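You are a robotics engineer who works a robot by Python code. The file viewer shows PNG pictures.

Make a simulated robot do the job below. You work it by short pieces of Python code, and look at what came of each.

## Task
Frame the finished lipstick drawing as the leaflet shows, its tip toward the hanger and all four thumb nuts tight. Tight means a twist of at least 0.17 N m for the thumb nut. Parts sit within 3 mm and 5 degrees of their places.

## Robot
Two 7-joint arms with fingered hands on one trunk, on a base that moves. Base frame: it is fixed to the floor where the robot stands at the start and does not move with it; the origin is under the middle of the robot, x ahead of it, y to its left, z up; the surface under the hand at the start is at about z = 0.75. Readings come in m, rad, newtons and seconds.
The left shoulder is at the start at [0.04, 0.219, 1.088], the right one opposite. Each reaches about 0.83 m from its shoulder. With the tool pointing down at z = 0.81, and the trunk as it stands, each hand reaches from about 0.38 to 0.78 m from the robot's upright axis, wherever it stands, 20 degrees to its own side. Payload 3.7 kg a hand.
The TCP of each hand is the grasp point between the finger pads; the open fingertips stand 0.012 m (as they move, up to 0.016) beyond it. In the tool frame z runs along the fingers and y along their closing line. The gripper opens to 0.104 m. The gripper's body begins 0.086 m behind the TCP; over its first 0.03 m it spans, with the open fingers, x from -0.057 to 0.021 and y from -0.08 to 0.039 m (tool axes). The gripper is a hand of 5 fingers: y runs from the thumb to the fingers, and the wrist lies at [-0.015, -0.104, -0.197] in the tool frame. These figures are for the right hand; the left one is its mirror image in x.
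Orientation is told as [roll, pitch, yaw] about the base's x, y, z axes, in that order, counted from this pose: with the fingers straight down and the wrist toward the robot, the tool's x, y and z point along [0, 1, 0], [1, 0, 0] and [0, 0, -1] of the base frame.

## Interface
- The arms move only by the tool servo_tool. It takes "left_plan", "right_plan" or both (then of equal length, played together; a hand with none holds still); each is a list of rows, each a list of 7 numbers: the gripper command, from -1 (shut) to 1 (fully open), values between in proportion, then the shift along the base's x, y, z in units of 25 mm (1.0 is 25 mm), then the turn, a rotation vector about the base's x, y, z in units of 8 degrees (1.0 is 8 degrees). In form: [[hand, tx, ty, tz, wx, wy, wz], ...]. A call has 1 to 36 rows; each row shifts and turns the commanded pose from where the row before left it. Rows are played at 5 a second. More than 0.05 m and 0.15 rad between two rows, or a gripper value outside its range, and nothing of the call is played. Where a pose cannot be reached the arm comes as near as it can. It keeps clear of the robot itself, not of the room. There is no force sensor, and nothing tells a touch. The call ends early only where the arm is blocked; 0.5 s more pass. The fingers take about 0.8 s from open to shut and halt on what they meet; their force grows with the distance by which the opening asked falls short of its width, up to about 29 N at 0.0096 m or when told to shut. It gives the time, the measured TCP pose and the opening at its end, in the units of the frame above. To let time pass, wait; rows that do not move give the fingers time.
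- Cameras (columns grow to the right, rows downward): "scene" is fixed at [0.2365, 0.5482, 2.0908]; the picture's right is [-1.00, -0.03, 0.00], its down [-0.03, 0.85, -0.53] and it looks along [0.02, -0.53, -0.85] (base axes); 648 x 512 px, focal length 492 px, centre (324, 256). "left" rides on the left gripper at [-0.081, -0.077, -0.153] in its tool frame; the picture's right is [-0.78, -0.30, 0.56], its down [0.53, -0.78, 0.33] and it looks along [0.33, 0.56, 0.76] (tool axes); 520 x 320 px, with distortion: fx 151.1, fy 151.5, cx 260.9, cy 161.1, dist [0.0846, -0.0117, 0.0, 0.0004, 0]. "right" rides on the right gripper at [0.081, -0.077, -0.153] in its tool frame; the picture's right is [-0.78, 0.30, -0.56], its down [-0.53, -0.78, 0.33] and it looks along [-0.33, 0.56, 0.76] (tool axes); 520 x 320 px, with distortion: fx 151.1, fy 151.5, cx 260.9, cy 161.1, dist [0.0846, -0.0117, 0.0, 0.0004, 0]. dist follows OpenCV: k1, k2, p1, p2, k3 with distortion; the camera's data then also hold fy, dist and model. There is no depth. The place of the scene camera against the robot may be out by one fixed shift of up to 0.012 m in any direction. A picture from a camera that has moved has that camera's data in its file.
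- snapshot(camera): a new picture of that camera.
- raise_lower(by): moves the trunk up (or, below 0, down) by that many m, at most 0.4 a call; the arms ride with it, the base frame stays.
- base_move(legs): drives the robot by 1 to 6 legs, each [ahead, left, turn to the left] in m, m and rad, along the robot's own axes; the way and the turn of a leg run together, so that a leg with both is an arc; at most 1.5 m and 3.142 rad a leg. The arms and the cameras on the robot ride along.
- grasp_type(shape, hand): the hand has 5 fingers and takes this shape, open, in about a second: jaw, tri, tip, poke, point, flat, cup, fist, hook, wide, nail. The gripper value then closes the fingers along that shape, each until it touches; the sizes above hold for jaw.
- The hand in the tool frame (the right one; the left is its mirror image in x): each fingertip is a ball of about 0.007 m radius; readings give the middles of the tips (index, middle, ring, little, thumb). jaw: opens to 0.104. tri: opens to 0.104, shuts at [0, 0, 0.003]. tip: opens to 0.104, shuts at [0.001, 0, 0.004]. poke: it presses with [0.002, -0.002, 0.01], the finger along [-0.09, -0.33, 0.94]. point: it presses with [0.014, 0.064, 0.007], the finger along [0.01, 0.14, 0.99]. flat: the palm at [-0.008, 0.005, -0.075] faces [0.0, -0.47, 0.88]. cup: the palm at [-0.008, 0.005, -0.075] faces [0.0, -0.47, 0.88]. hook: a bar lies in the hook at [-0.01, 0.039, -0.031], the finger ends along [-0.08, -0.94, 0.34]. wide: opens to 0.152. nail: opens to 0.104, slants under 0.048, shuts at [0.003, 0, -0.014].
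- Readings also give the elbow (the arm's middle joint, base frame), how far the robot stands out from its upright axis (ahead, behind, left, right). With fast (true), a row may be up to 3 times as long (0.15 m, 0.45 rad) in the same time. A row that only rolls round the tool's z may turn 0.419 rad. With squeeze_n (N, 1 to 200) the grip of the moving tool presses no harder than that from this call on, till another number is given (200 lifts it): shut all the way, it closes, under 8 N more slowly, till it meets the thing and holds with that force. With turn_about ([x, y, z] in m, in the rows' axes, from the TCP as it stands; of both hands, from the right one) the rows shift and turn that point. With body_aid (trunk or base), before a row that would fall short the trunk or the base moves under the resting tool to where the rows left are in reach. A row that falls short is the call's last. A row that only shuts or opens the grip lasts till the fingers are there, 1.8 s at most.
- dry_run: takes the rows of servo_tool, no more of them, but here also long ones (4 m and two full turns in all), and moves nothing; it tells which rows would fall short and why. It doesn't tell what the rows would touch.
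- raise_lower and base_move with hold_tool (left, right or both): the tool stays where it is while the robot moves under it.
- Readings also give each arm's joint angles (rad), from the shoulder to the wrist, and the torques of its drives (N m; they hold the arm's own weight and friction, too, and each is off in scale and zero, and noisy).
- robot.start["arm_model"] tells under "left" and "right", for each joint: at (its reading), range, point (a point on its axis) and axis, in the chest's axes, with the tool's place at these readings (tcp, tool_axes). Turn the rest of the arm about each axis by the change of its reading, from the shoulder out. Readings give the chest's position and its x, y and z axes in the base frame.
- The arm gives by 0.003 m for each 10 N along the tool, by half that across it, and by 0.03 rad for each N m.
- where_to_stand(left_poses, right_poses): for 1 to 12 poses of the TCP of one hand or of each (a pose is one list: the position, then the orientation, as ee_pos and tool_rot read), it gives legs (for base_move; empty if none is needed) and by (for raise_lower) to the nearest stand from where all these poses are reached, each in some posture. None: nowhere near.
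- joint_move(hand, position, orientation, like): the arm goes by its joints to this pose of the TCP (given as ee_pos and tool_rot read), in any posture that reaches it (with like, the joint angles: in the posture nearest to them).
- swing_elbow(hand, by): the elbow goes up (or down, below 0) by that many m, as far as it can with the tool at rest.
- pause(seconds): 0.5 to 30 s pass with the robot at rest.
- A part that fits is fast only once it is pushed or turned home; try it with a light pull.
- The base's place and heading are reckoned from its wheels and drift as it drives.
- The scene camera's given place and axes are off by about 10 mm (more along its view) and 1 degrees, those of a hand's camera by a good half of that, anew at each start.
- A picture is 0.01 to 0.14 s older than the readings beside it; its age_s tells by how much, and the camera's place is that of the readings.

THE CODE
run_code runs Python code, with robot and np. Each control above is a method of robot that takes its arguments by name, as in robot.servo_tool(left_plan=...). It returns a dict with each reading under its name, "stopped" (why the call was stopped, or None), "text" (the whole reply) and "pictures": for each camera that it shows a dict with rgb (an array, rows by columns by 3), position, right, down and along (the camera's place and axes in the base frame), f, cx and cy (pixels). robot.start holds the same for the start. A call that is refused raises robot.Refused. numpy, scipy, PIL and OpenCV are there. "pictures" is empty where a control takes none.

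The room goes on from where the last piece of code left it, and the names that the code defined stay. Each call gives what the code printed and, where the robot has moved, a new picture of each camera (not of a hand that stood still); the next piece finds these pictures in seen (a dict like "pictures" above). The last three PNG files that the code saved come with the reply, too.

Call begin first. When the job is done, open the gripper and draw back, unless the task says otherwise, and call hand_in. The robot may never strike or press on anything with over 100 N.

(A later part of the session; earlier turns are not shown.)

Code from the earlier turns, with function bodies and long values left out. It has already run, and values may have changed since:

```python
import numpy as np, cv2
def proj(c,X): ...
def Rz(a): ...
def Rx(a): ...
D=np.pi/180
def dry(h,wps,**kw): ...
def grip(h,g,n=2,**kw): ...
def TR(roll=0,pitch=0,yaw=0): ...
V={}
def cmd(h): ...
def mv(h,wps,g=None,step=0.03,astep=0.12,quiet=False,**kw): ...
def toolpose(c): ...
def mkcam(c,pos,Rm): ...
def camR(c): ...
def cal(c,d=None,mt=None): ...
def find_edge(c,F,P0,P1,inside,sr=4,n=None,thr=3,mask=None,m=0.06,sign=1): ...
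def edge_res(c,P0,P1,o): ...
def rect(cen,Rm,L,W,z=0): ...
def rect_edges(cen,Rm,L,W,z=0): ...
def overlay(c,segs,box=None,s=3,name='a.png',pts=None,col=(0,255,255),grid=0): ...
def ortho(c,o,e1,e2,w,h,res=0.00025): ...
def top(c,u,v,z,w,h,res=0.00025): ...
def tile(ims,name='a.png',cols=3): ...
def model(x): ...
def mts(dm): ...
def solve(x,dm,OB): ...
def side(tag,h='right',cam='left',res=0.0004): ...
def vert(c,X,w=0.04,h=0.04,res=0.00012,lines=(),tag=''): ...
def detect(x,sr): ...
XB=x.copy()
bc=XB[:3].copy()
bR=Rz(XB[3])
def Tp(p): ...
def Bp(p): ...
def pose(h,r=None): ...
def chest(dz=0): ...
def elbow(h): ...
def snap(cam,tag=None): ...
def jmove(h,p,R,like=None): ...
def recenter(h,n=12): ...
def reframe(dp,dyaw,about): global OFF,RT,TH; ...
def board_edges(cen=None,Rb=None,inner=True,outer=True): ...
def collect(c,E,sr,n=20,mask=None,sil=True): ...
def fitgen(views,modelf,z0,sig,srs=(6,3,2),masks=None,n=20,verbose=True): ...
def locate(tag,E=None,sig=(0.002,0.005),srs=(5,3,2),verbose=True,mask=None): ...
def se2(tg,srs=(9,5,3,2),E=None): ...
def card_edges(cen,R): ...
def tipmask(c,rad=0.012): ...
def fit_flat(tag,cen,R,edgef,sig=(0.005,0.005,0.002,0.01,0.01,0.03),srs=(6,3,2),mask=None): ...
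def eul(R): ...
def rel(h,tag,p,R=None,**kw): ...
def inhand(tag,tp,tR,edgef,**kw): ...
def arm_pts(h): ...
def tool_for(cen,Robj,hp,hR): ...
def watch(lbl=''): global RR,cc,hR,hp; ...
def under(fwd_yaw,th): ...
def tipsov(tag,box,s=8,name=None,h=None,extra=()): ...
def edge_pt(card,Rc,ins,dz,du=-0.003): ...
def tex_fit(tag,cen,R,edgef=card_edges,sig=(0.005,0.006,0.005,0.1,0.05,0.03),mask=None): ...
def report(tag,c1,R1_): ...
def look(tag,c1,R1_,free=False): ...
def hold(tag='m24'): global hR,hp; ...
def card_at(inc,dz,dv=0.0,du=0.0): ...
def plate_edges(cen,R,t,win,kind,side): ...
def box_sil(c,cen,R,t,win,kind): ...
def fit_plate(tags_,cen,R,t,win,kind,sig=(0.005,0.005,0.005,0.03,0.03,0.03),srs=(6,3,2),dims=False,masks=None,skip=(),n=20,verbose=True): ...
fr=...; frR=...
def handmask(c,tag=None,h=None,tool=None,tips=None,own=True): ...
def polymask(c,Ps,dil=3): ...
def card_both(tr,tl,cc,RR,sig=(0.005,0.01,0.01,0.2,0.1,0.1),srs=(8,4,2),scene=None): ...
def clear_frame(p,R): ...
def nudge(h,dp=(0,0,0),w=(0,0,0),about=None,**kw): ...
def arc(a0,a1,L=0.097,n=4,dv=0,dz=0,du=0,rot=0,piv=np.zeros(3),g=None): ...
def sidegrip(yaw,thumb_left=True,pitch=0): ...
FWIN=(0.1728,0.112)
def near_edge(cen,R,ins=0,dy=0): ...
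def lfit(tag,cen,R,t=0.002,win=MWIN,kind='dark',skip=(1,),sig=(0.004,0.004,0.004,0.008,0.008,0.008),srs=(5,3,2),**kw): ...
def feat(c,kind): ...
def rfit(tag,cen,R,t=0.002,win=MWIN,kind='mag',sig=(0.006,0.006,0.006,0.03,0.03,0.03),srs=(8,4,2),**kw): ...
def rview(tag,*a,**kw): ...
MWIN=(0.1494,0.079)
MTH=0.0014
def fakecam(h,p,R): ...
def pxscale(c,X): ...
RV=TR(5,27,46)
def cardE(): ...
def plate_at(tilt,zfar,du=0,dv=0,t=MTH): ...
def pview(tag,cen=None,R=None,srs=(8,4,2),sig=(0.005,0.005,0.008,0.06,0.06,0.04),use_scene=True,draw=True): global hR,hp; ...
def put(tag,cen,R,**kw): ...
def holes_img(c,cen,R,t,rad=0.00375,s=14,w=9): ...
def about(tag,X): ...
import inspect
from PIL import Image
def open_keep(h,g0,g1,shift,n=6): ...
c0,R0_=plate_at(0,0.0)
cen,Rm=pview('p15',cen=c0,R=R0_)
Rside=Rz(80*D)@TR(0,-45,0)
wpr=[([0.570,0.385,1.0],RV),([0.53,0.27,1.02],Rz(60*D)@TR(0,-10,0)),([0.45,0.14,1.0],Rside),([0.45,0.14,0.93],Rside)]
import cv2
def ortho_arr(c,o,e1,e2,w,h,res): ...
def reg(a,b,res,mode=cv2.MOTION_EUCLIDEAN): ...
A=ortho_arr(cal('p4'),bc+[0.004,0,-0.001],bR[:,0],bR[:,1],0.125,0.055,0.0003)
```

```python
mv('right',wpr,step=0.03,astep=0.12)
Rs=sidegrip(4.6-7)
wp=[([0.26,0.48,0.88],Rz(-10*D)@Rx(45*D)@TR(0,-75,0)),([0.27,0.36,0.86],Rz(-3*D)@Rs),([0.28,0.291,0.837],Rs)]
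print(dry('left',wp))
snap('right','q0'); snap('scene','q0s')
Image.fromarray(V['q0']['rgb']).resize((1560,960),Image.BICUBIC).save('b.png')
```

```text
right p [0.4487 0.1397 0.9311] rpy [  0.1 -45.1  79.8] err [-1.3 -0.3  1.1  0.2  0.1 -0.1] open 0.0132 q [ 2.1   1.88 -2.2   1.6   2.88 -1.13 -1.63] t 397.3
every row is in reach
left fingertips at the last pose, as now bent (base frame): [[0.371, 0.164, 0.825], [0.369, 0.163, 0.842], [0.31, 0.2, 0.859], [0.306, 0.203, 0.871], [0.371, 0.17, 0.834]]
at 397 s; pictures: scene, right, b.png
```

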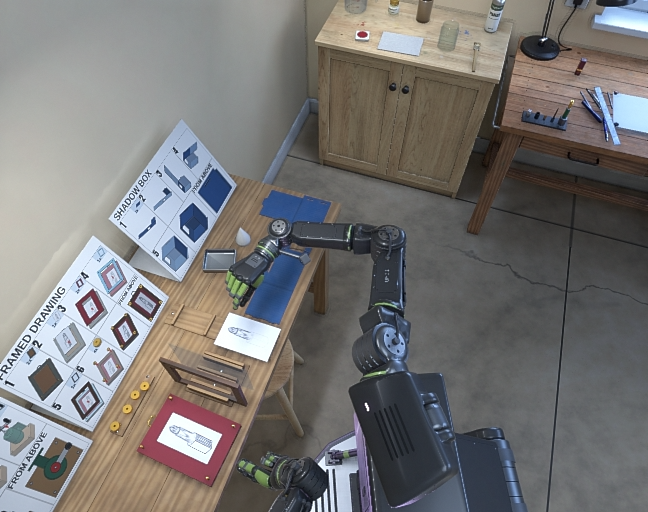

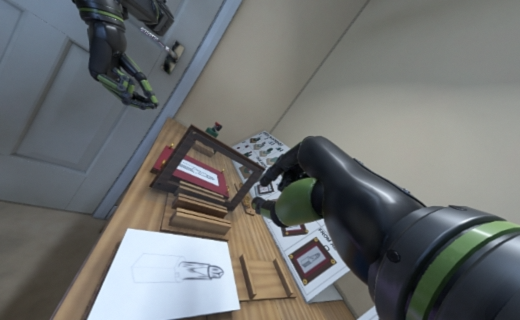

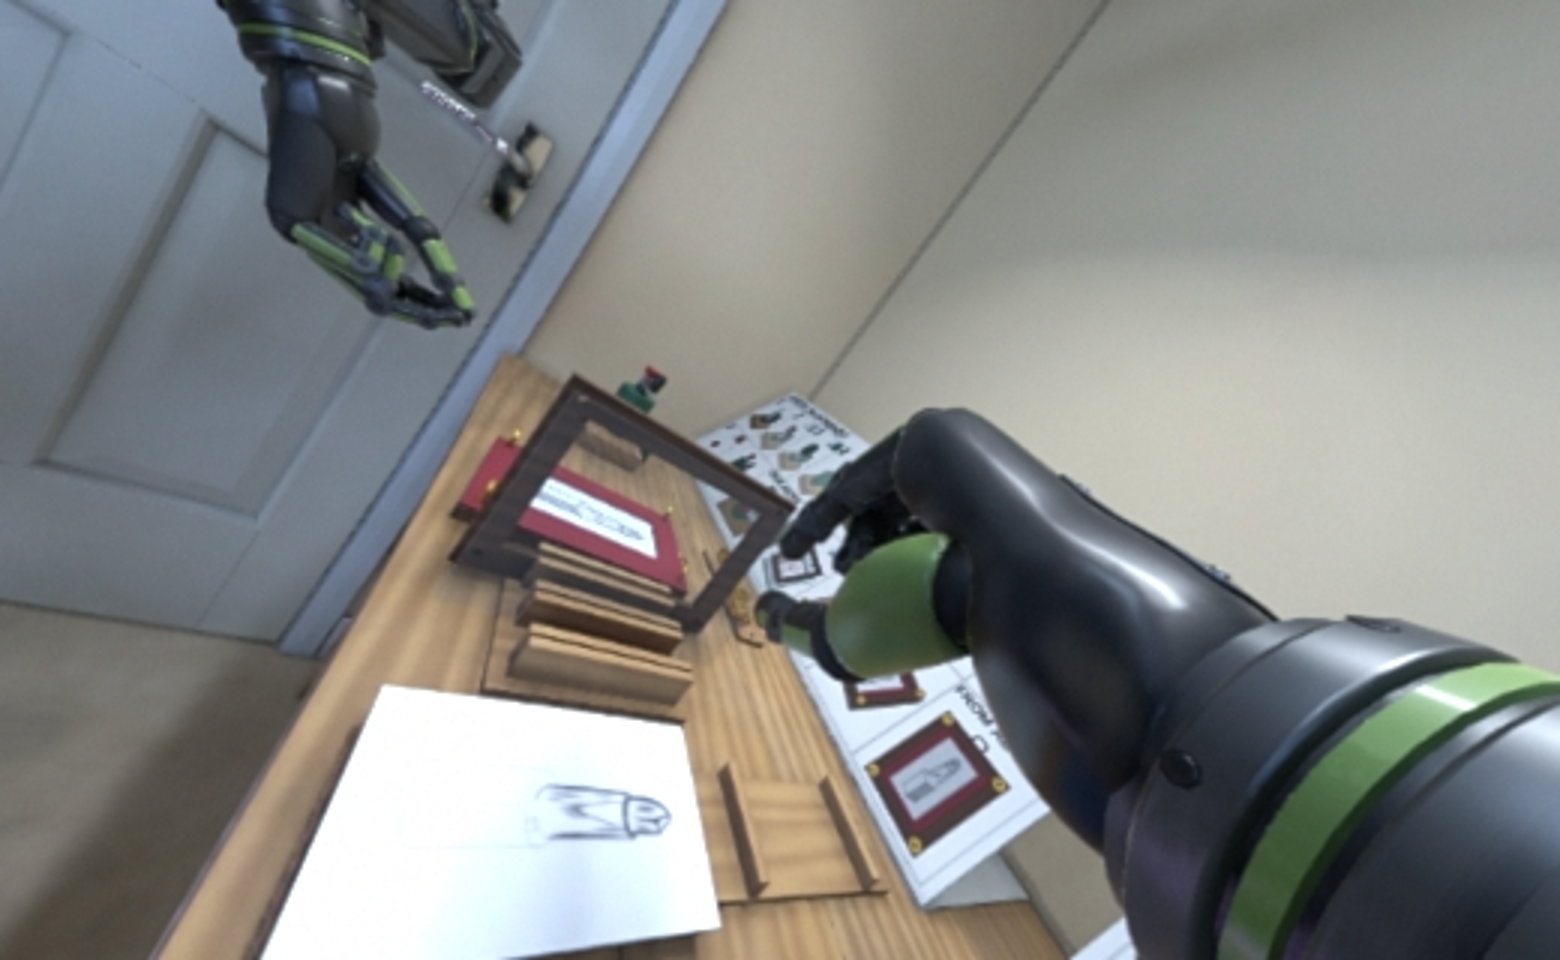

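```python
print(fr,frR)
yaw=np.arctan2(0.306-0.289,0.565-0.354)
def upright(yaw,lean=0):
    x=Rz(yaw)@[1,0,0]; R=np.array([x,[0,0,1.],np.cross(x,[0,0,1.])]).T
    return R
pR=frR.copy(); pc=np.array([0.4605,0.2975,0.8372])
def outline(cen,R):
    a,b=XB[4]/2,XB[5]/2
    P=[cen+R@[sx*a,sy*b,0] for sx,sy in ((1,1),(1,-1),(-1,-1),(-1,1))]
    return [(P[i],P[(i+1)%4]) for i in range(4)]
def enh(c,gam=0.6):
    c2=dict(c); c2['rgb']=(255*(c['rgb']/255.)**gam).astype(np.uint8); return c2
cq=cal('q0')
a=overlay(enh(cq),[],(140,110,280,230),6,None); b=overlay(enh(cq),outline(pc,pR),(140,110,280,230),6,None)
tile([a,b],'a.png',2)
cs_=cal('q0s')
a=overlay(cs_,[],(155,335,265,415),8,None); b=overlay(cs_,outline(pc,pR),(155,335,265,415),8,None)
tile([a,b],'b.png',2)
```

```text
[0.457  0.3394 0.8373] [[ 0.997   0.0017  0.0772]
 [ 0.0772  0.0019 -0.997 ]
 [-0.0018  1.      0.0017]]
at 397 s; pictures: a.png, b.png
```

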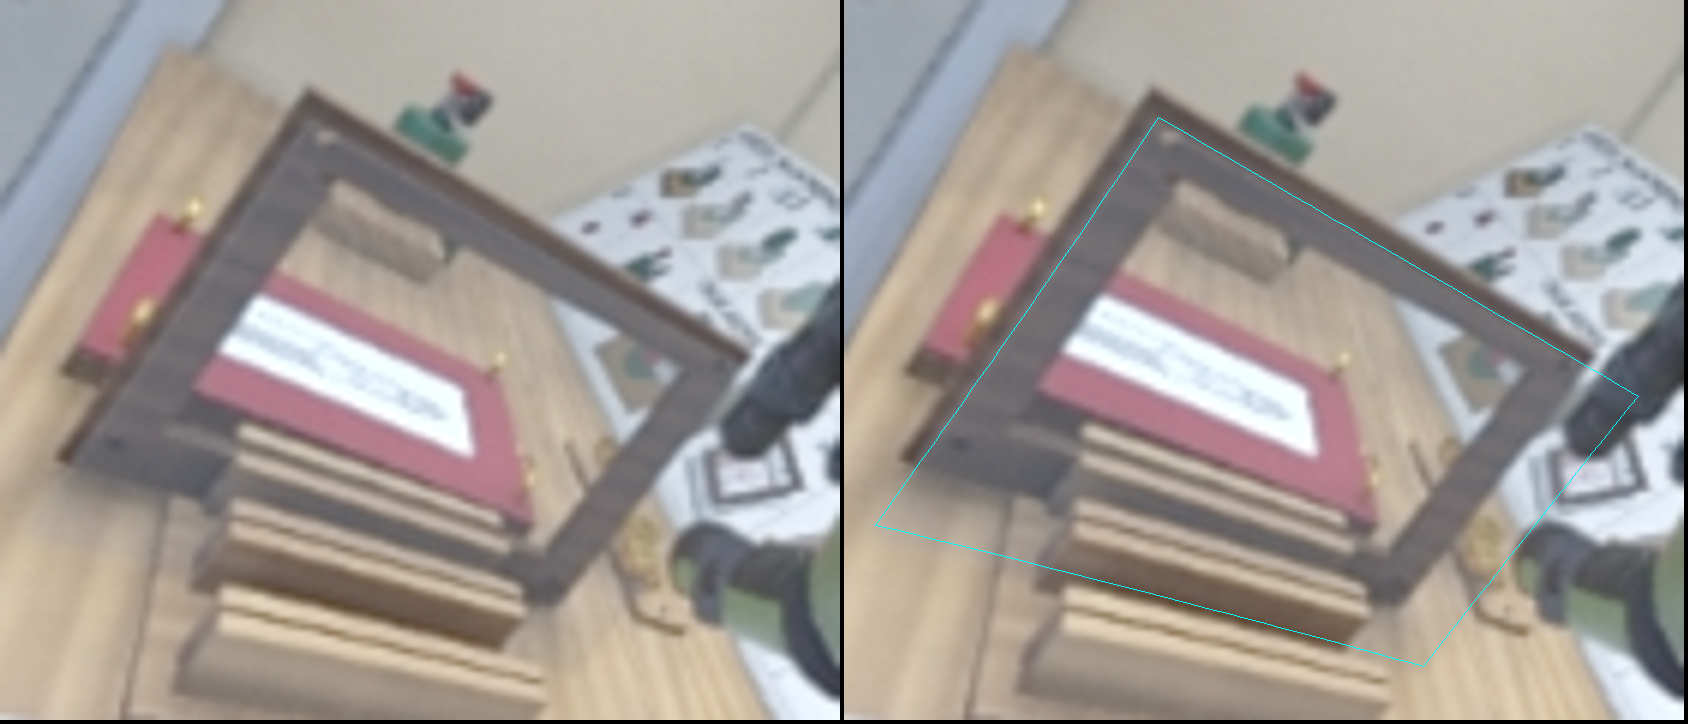

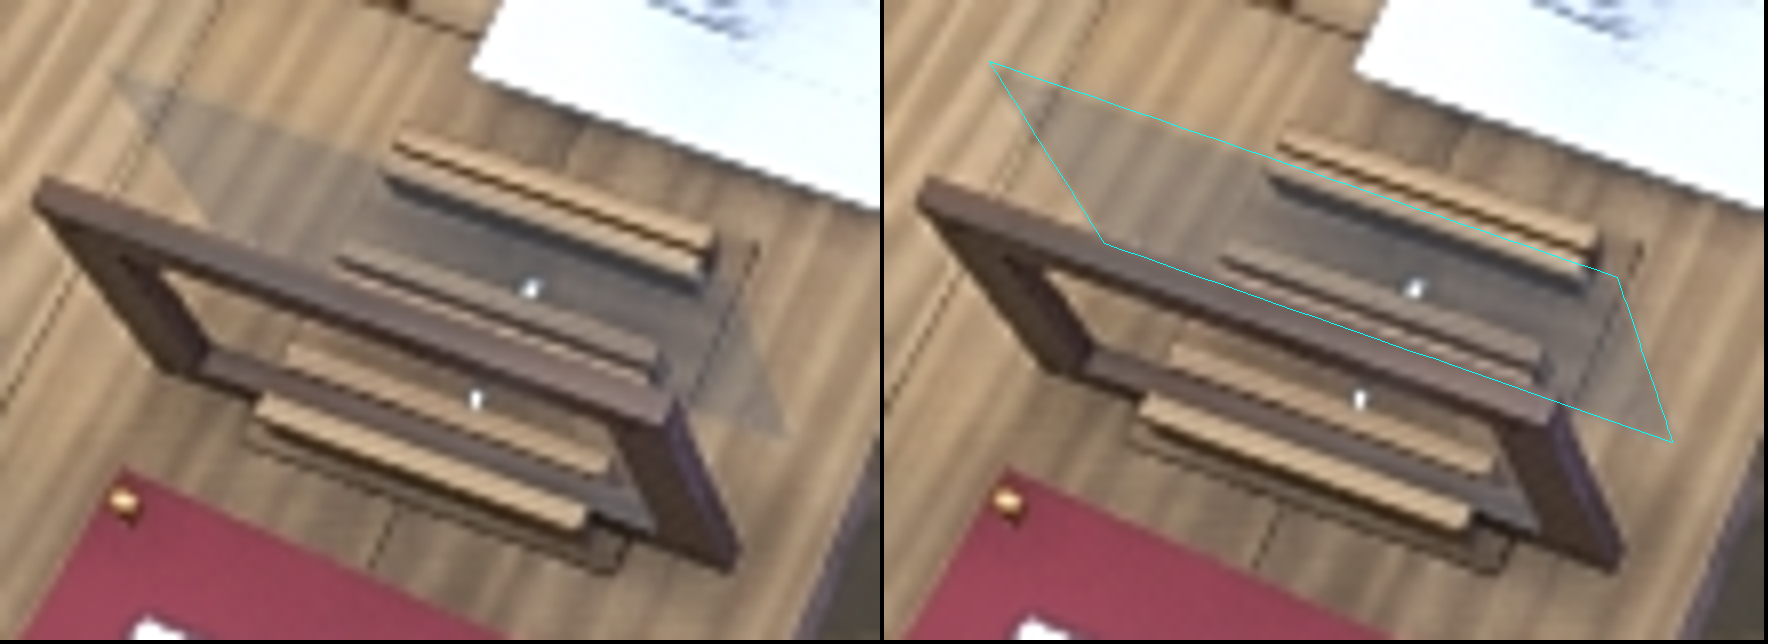

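```python
mat_c=bc+bR@[0.0003,-0.0004,MTH/2]; mat_R=bR@Rz(0.25*D)
def rackE(c): return box_sil(c,fr,frR,0.0106,FWIN,'dark')
def matE(c): return box_sil(c,mat_c,mat_R,MTH,MWIN,'mag')
cq=cal('q0')
mk=handmask(cq,'q0')
try:
    d=locate('q0',E=[e for e in rackE(cq) if e[0]=='po'],sig=(0.002,0.005),mask=mk); print(d)
except Exception as e: print('err',e)
cq=cal('q0')
print(cq['tool'][0]-V['q0']['cp'] if 'cp' in V['q0'] else '')
cs_=cal('q0s')
frm=polymask if False else None
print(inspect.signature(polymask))
c1,R1=fit_plate([cs_],pc,pR,0.002,None,'grey',sig=(0.003,0.003,0.0003,0.02,0.001,0.01),srs=(3,2),n=30)
print(c1,R1, near_edge(c1,R1))
a=overlay(cs_,outline(c1,R1),(155,335,265,415),8,None); b=overlay(enh(cq),outline(c1,R1)+[e[2:4] for e in rackE(cq)],(140,110,280,230),6,None)
tile([a,b],'a.png',2)
```

```text
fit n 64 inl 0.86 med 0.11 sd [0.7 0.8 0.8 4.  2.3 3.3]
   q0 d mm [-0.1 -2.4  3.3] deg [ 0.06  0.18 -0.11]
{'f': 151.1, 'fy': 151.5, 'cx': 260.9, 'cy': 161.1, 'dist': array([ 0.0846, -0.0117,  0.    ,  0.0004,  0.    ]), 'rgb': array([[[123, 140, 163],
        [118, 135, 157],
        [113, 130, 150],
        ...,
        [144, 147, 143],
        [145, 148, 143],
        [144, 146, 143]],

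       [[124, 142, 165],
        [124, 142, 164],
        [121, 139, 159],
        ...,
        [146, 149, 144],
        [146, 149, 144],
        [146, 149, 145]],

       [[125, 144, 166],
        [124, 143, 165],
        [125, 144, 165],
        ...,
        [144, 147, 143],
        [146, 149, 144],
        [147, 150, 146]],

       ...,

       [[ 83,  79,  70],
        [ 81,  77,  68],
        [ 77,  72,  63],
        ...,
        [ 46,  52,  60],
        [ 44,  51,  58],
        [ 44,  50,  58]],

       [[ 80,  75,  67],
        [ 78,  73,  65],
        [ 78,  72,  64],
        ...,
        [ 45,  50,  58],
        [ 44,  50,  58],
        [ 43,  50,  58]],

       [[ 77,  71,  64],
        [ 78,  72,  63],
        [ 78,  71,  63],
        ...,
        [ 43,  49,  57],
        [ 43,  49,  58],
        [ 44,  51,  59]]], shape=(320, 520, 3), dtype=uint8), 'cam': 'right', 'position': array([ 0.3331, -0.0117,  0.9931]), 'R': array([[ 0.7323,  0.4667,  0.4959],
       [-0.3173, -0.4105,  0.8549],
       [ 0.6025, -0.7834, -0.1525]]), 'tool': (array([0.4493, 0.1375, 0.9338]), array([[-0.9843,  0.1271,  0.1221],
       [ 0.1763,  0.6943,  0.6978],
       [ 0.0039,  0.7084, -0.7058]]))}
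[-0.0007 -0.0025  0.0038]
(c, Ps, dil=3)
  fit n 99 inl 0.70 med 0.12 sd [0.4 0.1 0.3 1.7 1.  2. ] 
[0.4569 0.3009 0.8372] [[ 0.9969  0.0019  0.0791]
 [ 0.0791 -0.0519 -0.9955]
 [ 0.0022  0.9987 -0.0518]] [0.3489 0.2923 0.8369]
at 397 s; pictures: a.png
```

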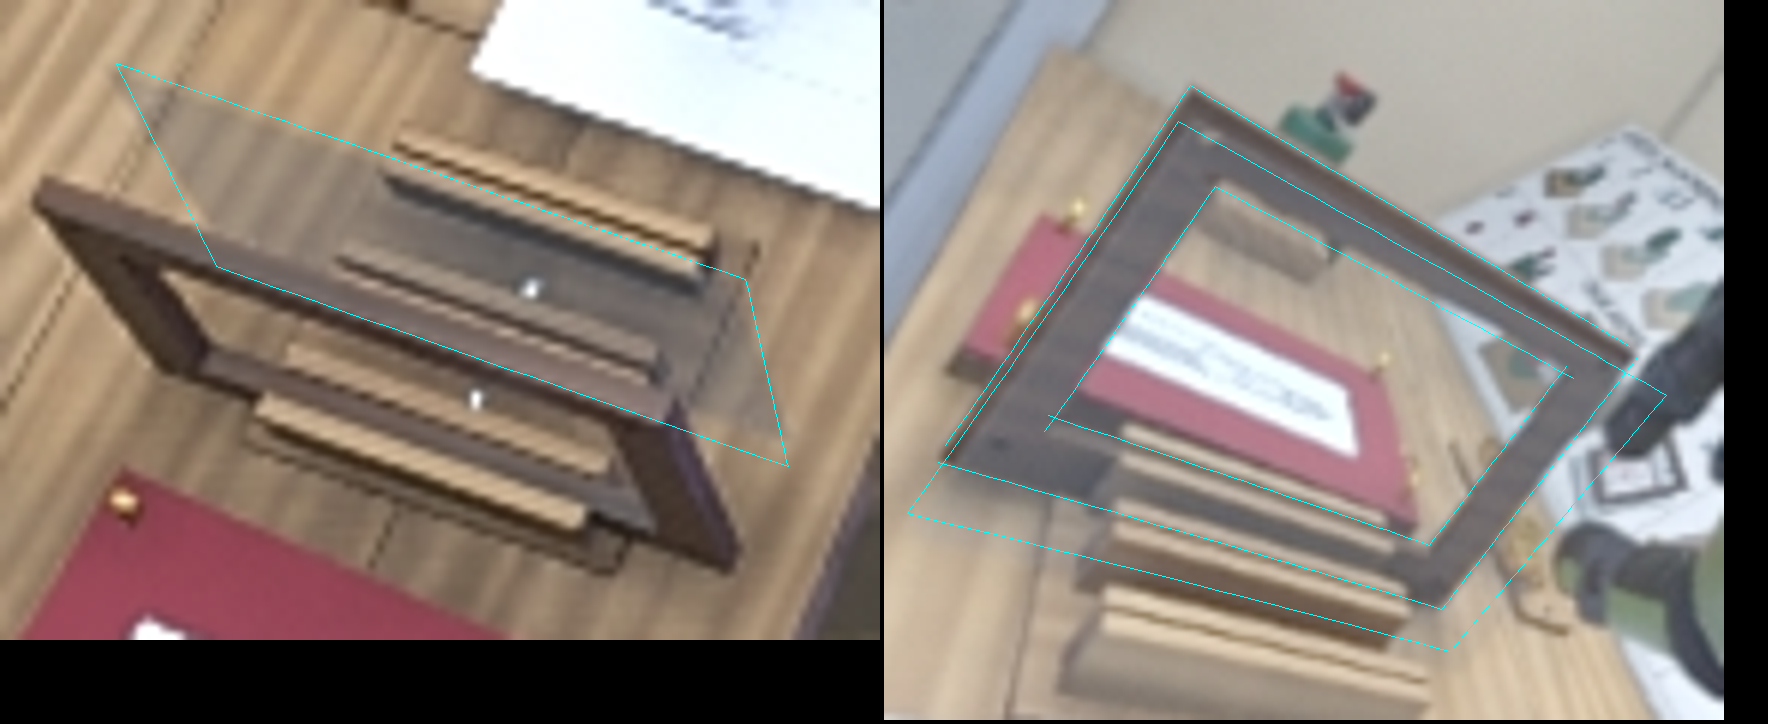

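```python
pc=np.array([0.4605,0.2982,0.8372]); pR=frR.copy()
grip('left',-0.7,2,squeeze_n=200)
wp=[([0.26,0.48,0.88],Rz(-10*D)@Rx(45*D)@TR(0,-75,0)),([0.27,0.36,0.86],Rz(-3*D)@Rs),([0.28,0.293,0.837],Rs),([0.325,0.291,0.837],Rs)]
mv('left',wp,step=0.03,astep=0.12)
dq=V['q0']['d']
def qview(tag,cen=None,R=None):
    snap('right',tag); snap('left',tag+'l'); snap('scene',tag+'s'); V[tag]['d']=dq
qview('q1')
cq=cal('q1'); cl=cal('q1l')
a=overlay(enh(cq),outline(pc,pR),(110,90,250,210),7,None); b=overlay(enh(cq),[],(110,90,250,210),7,None)
tile([a,b],'a.png',2)
a=overlay(enh(cl),outline(pc,pR)+[e[2:4] for e in rackE(cl)],(180,80,380,300),4,None); b=overlay(enh(cl),[],(180,80,380,300),4,None)
tile([a,b],'b.png',2)
overlay(cal('q1s'),outline(pc,pR),(190,340,310,440),10,'c.png')
```

```text
left p [0.2626 0.48   0.8776] rpy [   0.6   74.9 -179.5] err [ 2.6  0.  -2.4 -0.1  0.1 -0.1] open 0.0165 q [ 1.56  0.22 -1.79  2.38  0.74 -1.53 -1.38] t 399.1
left p [0.3261 0.289  0.8351] rpy [ 89.7  -0.1 -92.4] err [ 1.1 -2.  -1.9 -0.   0.3 -0. ] open 0.0165 q [ 0.38  0.09 -1.33  1.87 -0.38 -0.38 -0.82] t 406.0
at 406 s; pictures: scene, left, a.png, b.png, c.png
```

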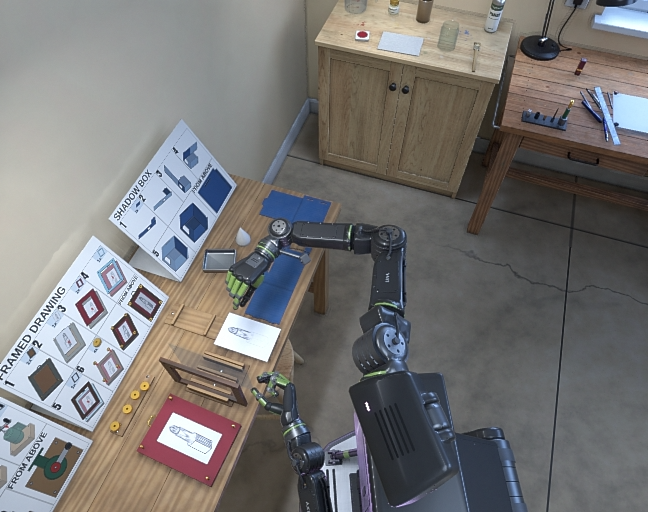

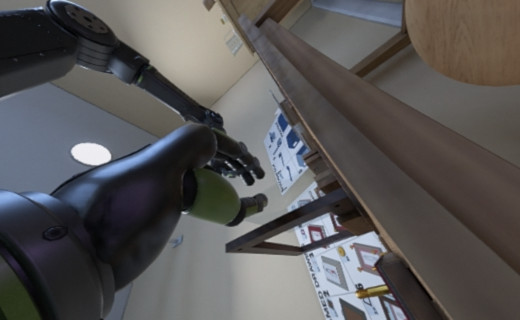

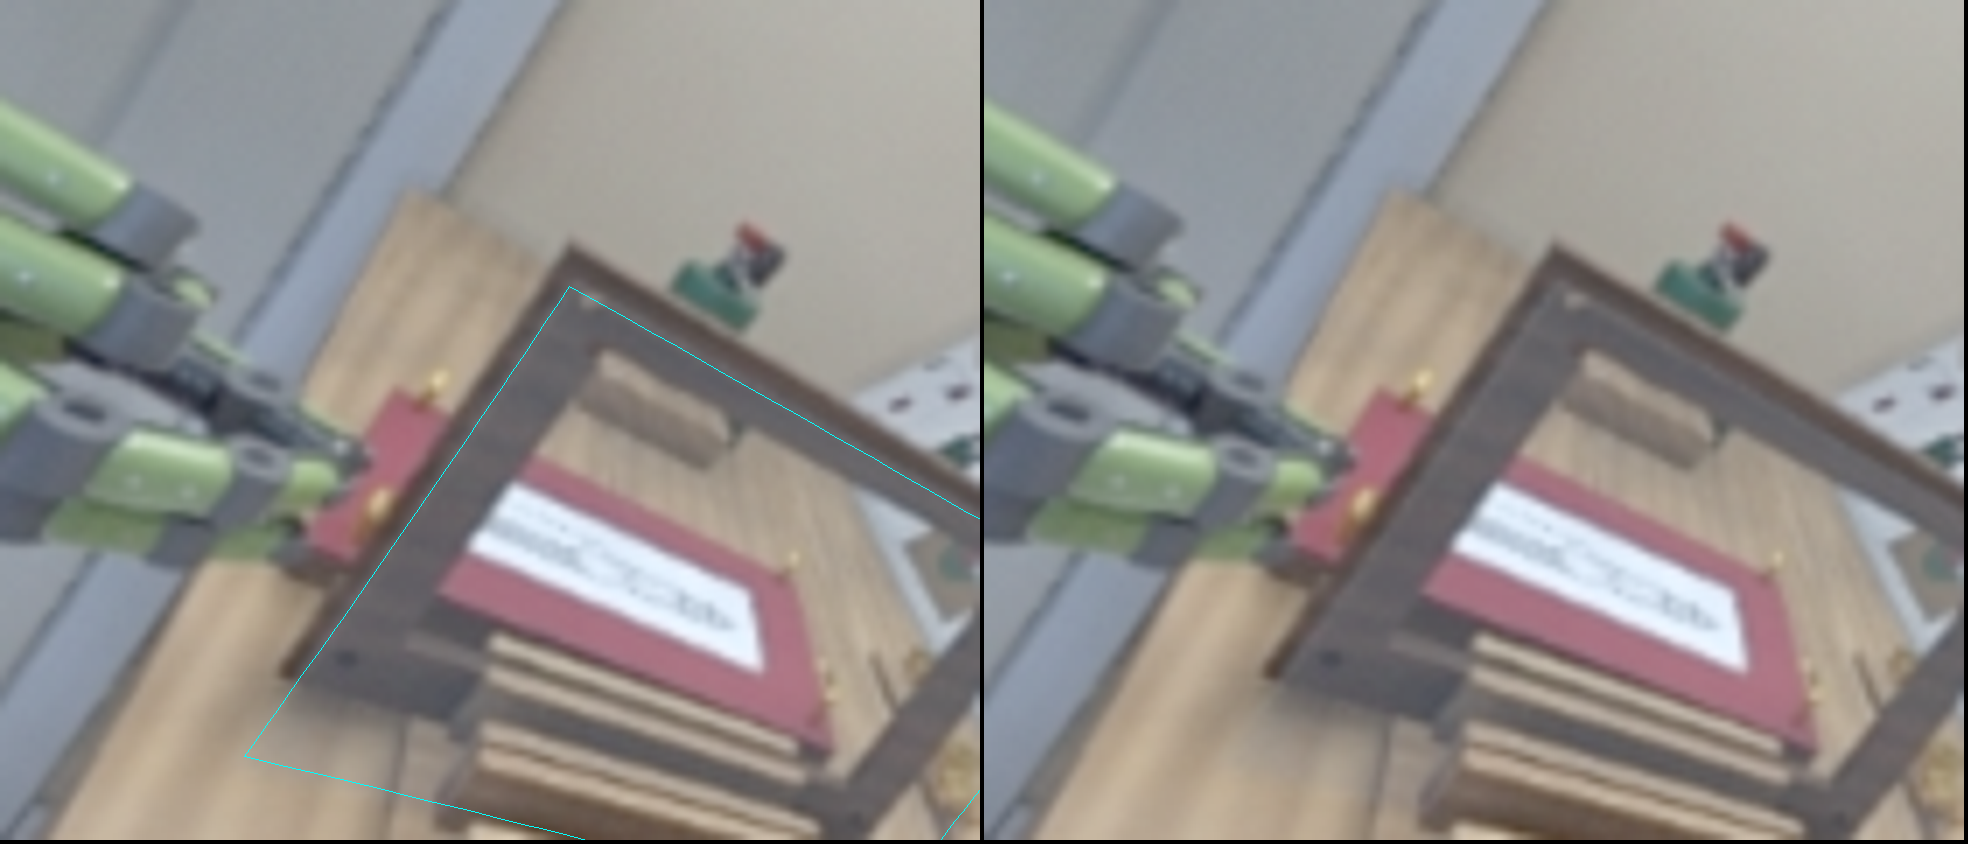

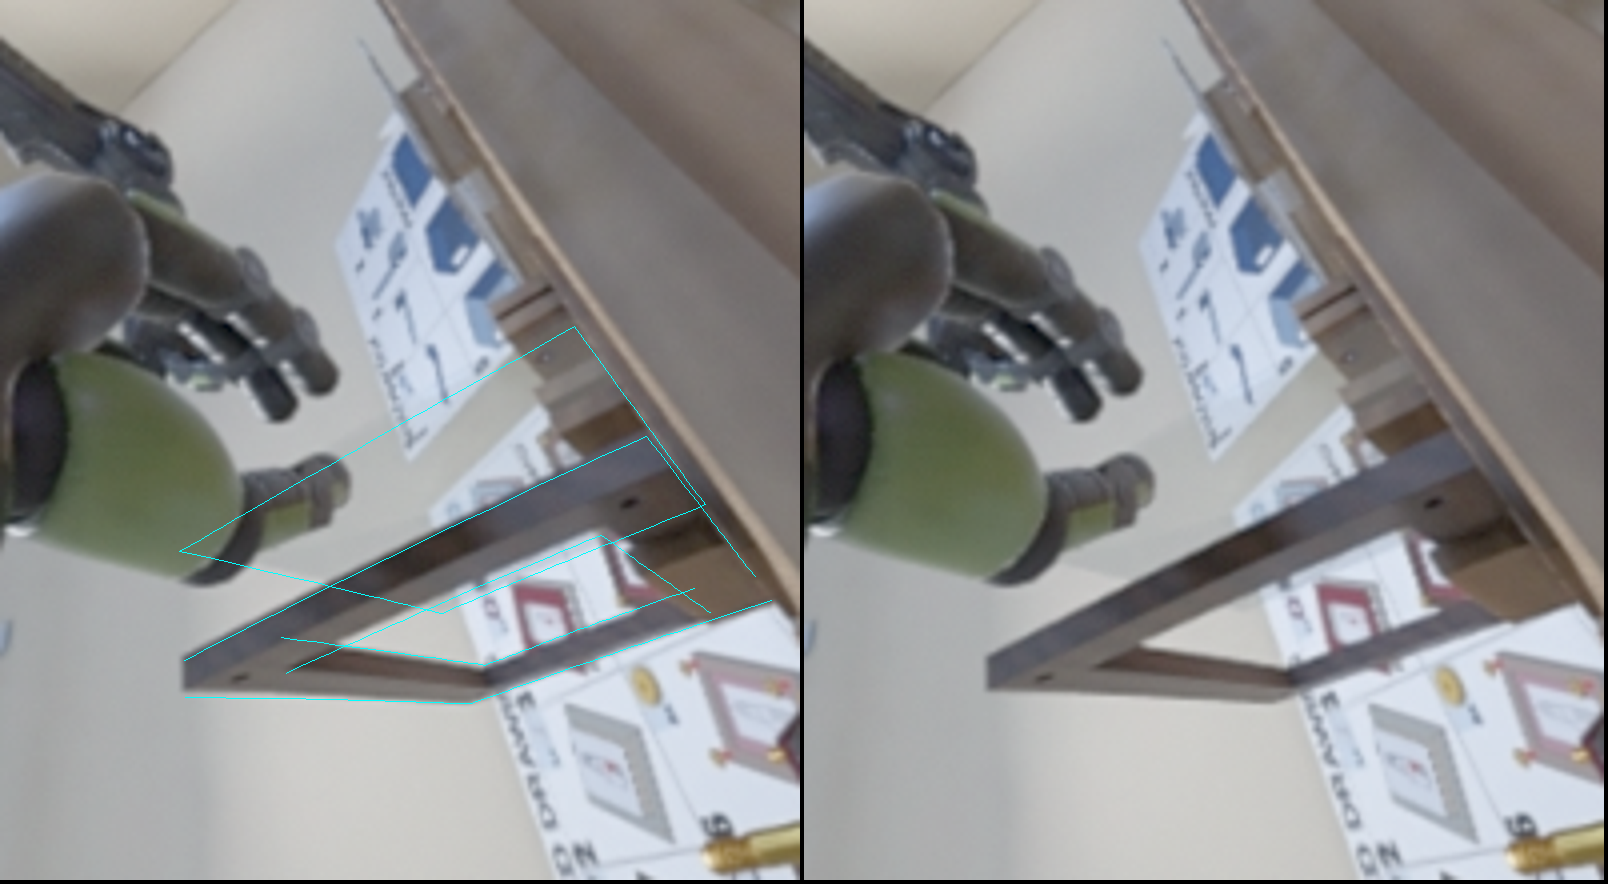

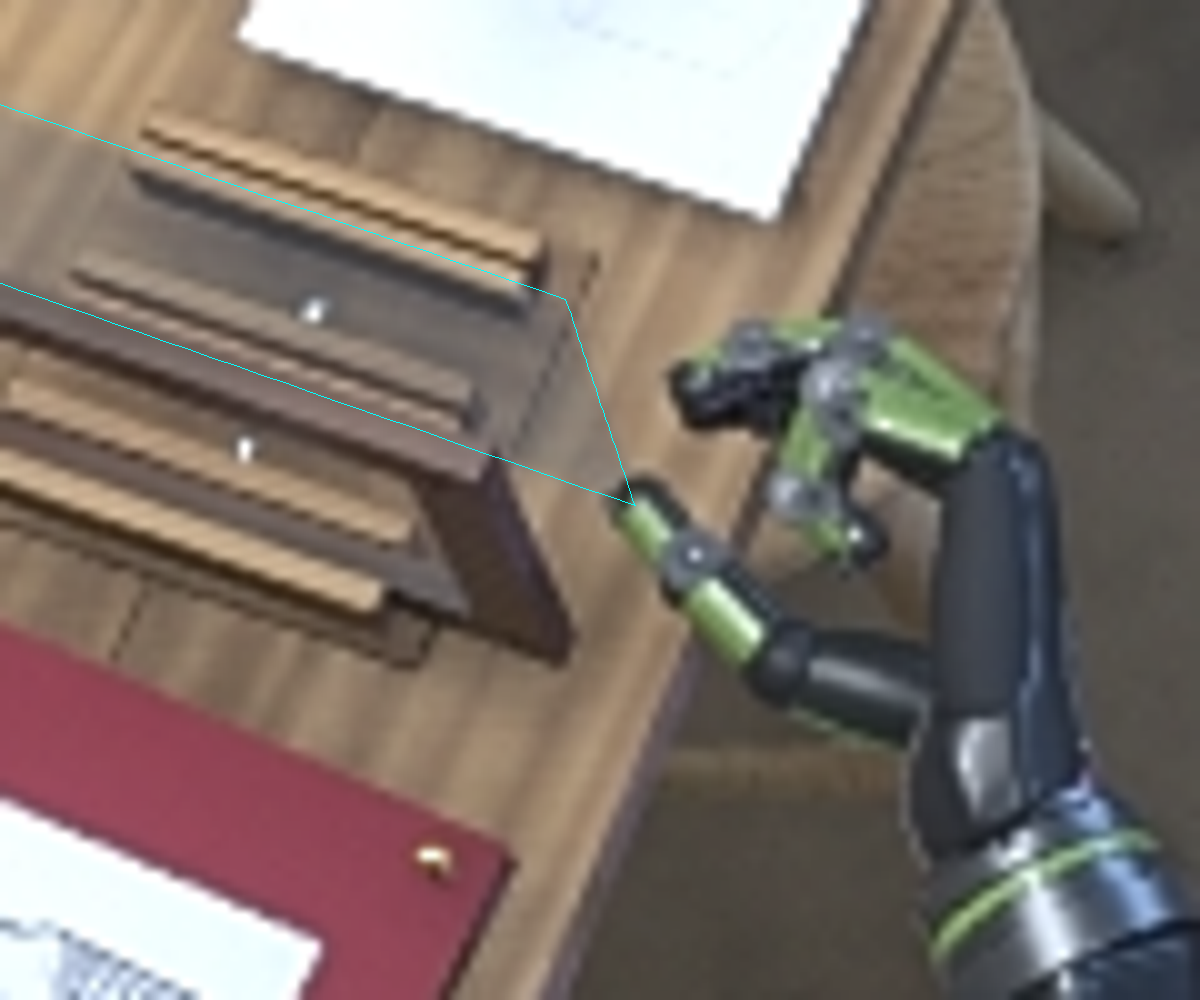

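```python
grip('left',-0.78,2)
mv('left',[([0.340,0.291,0.838],Rs)],step=0.01,quiet=True)
qview('q2')
cl=cal('q2l')
_=locate('q2l',E=rackE(cl),sig=(0.002,0.005),mask=handmask(cl,'q2l'))
cl=cal('q2l'); print(cl['tool'][0], cmd('left')[0])
cq=cal('q2')
lt=cl['tool']
def tipsW(tag,h='left'):
    return None
a=overlay(enh(cq),outline(pc,pR),(130,120,210,200),10,None,pts=proj(cq,lt[0]+np.array([[0.0085,0.0127,0.004],[-0.0085,0.0127,0.004],[0,-0.0137,0.003]])@lt[1].T))
b=overlay(enh(cl),outline(pc,pR),(220,140,320,240),8,None)
tile([a,b],'a.png',2)
```

```text
left p [0.3254 0.2896 0.8354] rpy [ 89.6  -0.1 -92.4] err [ 0.4 -1.4 -1.6 -0.   0.4 -0. ] open 0.0116 q [ 0.38  0.1  -1.33  1.87 -0.38 -0.38 -0.82] t 407.1
  fit n 114 inl 0.92 med 0.26 sd [0.9 0.2 0.5 1.8 3.3 0.9]
   q2l d mm [-3.5  2.2 -5.6] deg [-0.46  0.06 -0.8 ]
[0.3374 0.2929 0.8309] [0.34  0.291 0.838]
at 408 s; pictures: scene, left, a.png
```

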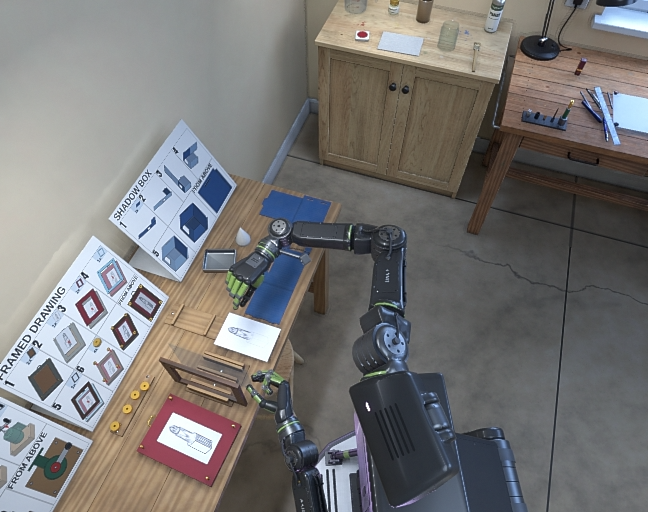

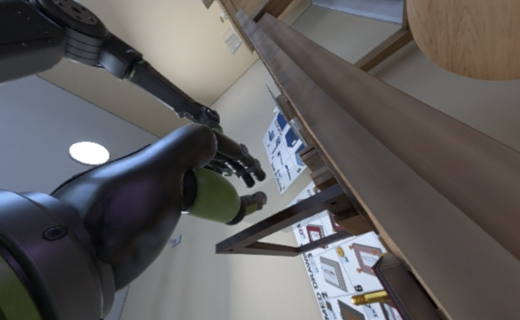

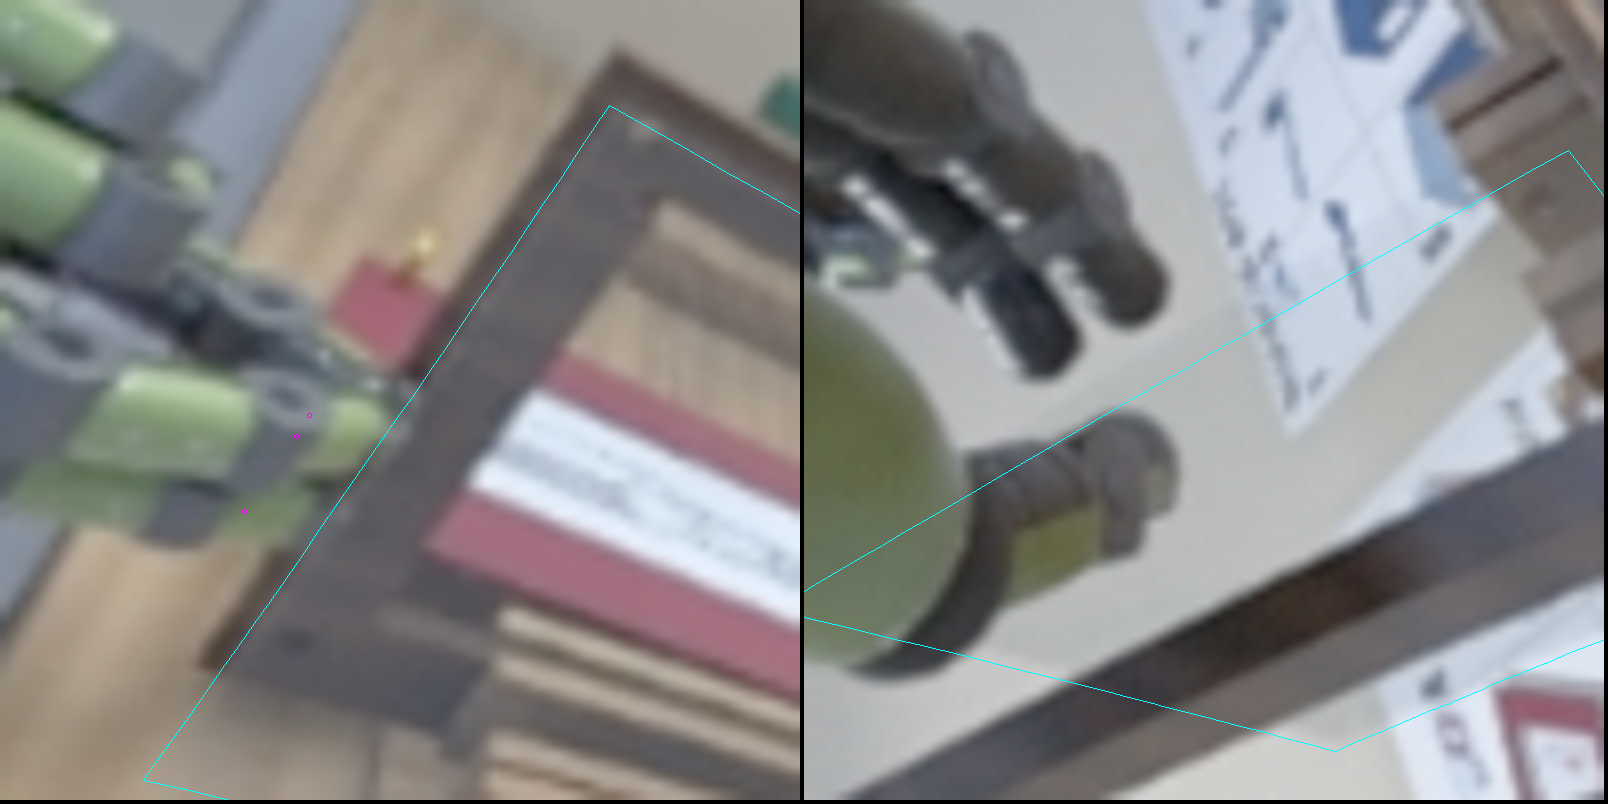

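```python
V['q2l']['d']=np.zeros(6)
mv('left',[([0.3565,0.2912,0.838],Rs)],step=0.004)
qview('q3')
def qshow(tag,cen,R,g=0.0057):
    cq=cal(tag); cl=cal(tag+'l'); lt=cl['tool']
    a=overlay(enh(cq),outline(cen,R),(130,120,210,200),10,None,pts=proj(cq,lt[0]+np.array([[0.0085,0.007+g,0.004],[-0.0085,0.007+g,0.004],[0,-0.008-g,0.003]])@lt[1].T))
    b=overlay(enh(cl),outline(cen,R),(220,140,320,240),8,None)
    c=overlay(enh(cq),[],(130,120,210,200),10,None); d=overlay(enh(cl),[],(220,140,320,240),8,None)
    tile([a,b,c,d],'a.png',2)
    overlay(cal(tag+'s'),outline(cen,R),(160,330,290,430),9,'b.png')
    print(lt[0])
qshow('q3',pc,pR)
```

```text
left p [0.3589 0.2903 0.8357] rpy [ 89.7  -0.1 -92.4] err [ 2.4 -0.9 -2.3 -0.   0.3 -0. ] open 0.0119 q [ 0.45  0.05 -1.31  1.77 -0.33 -0.34 -0.8 ] t 409.4
[0.3577 0.2908 0.8368]
at 409 s; pictures: scene, left, a.png, b.png
```

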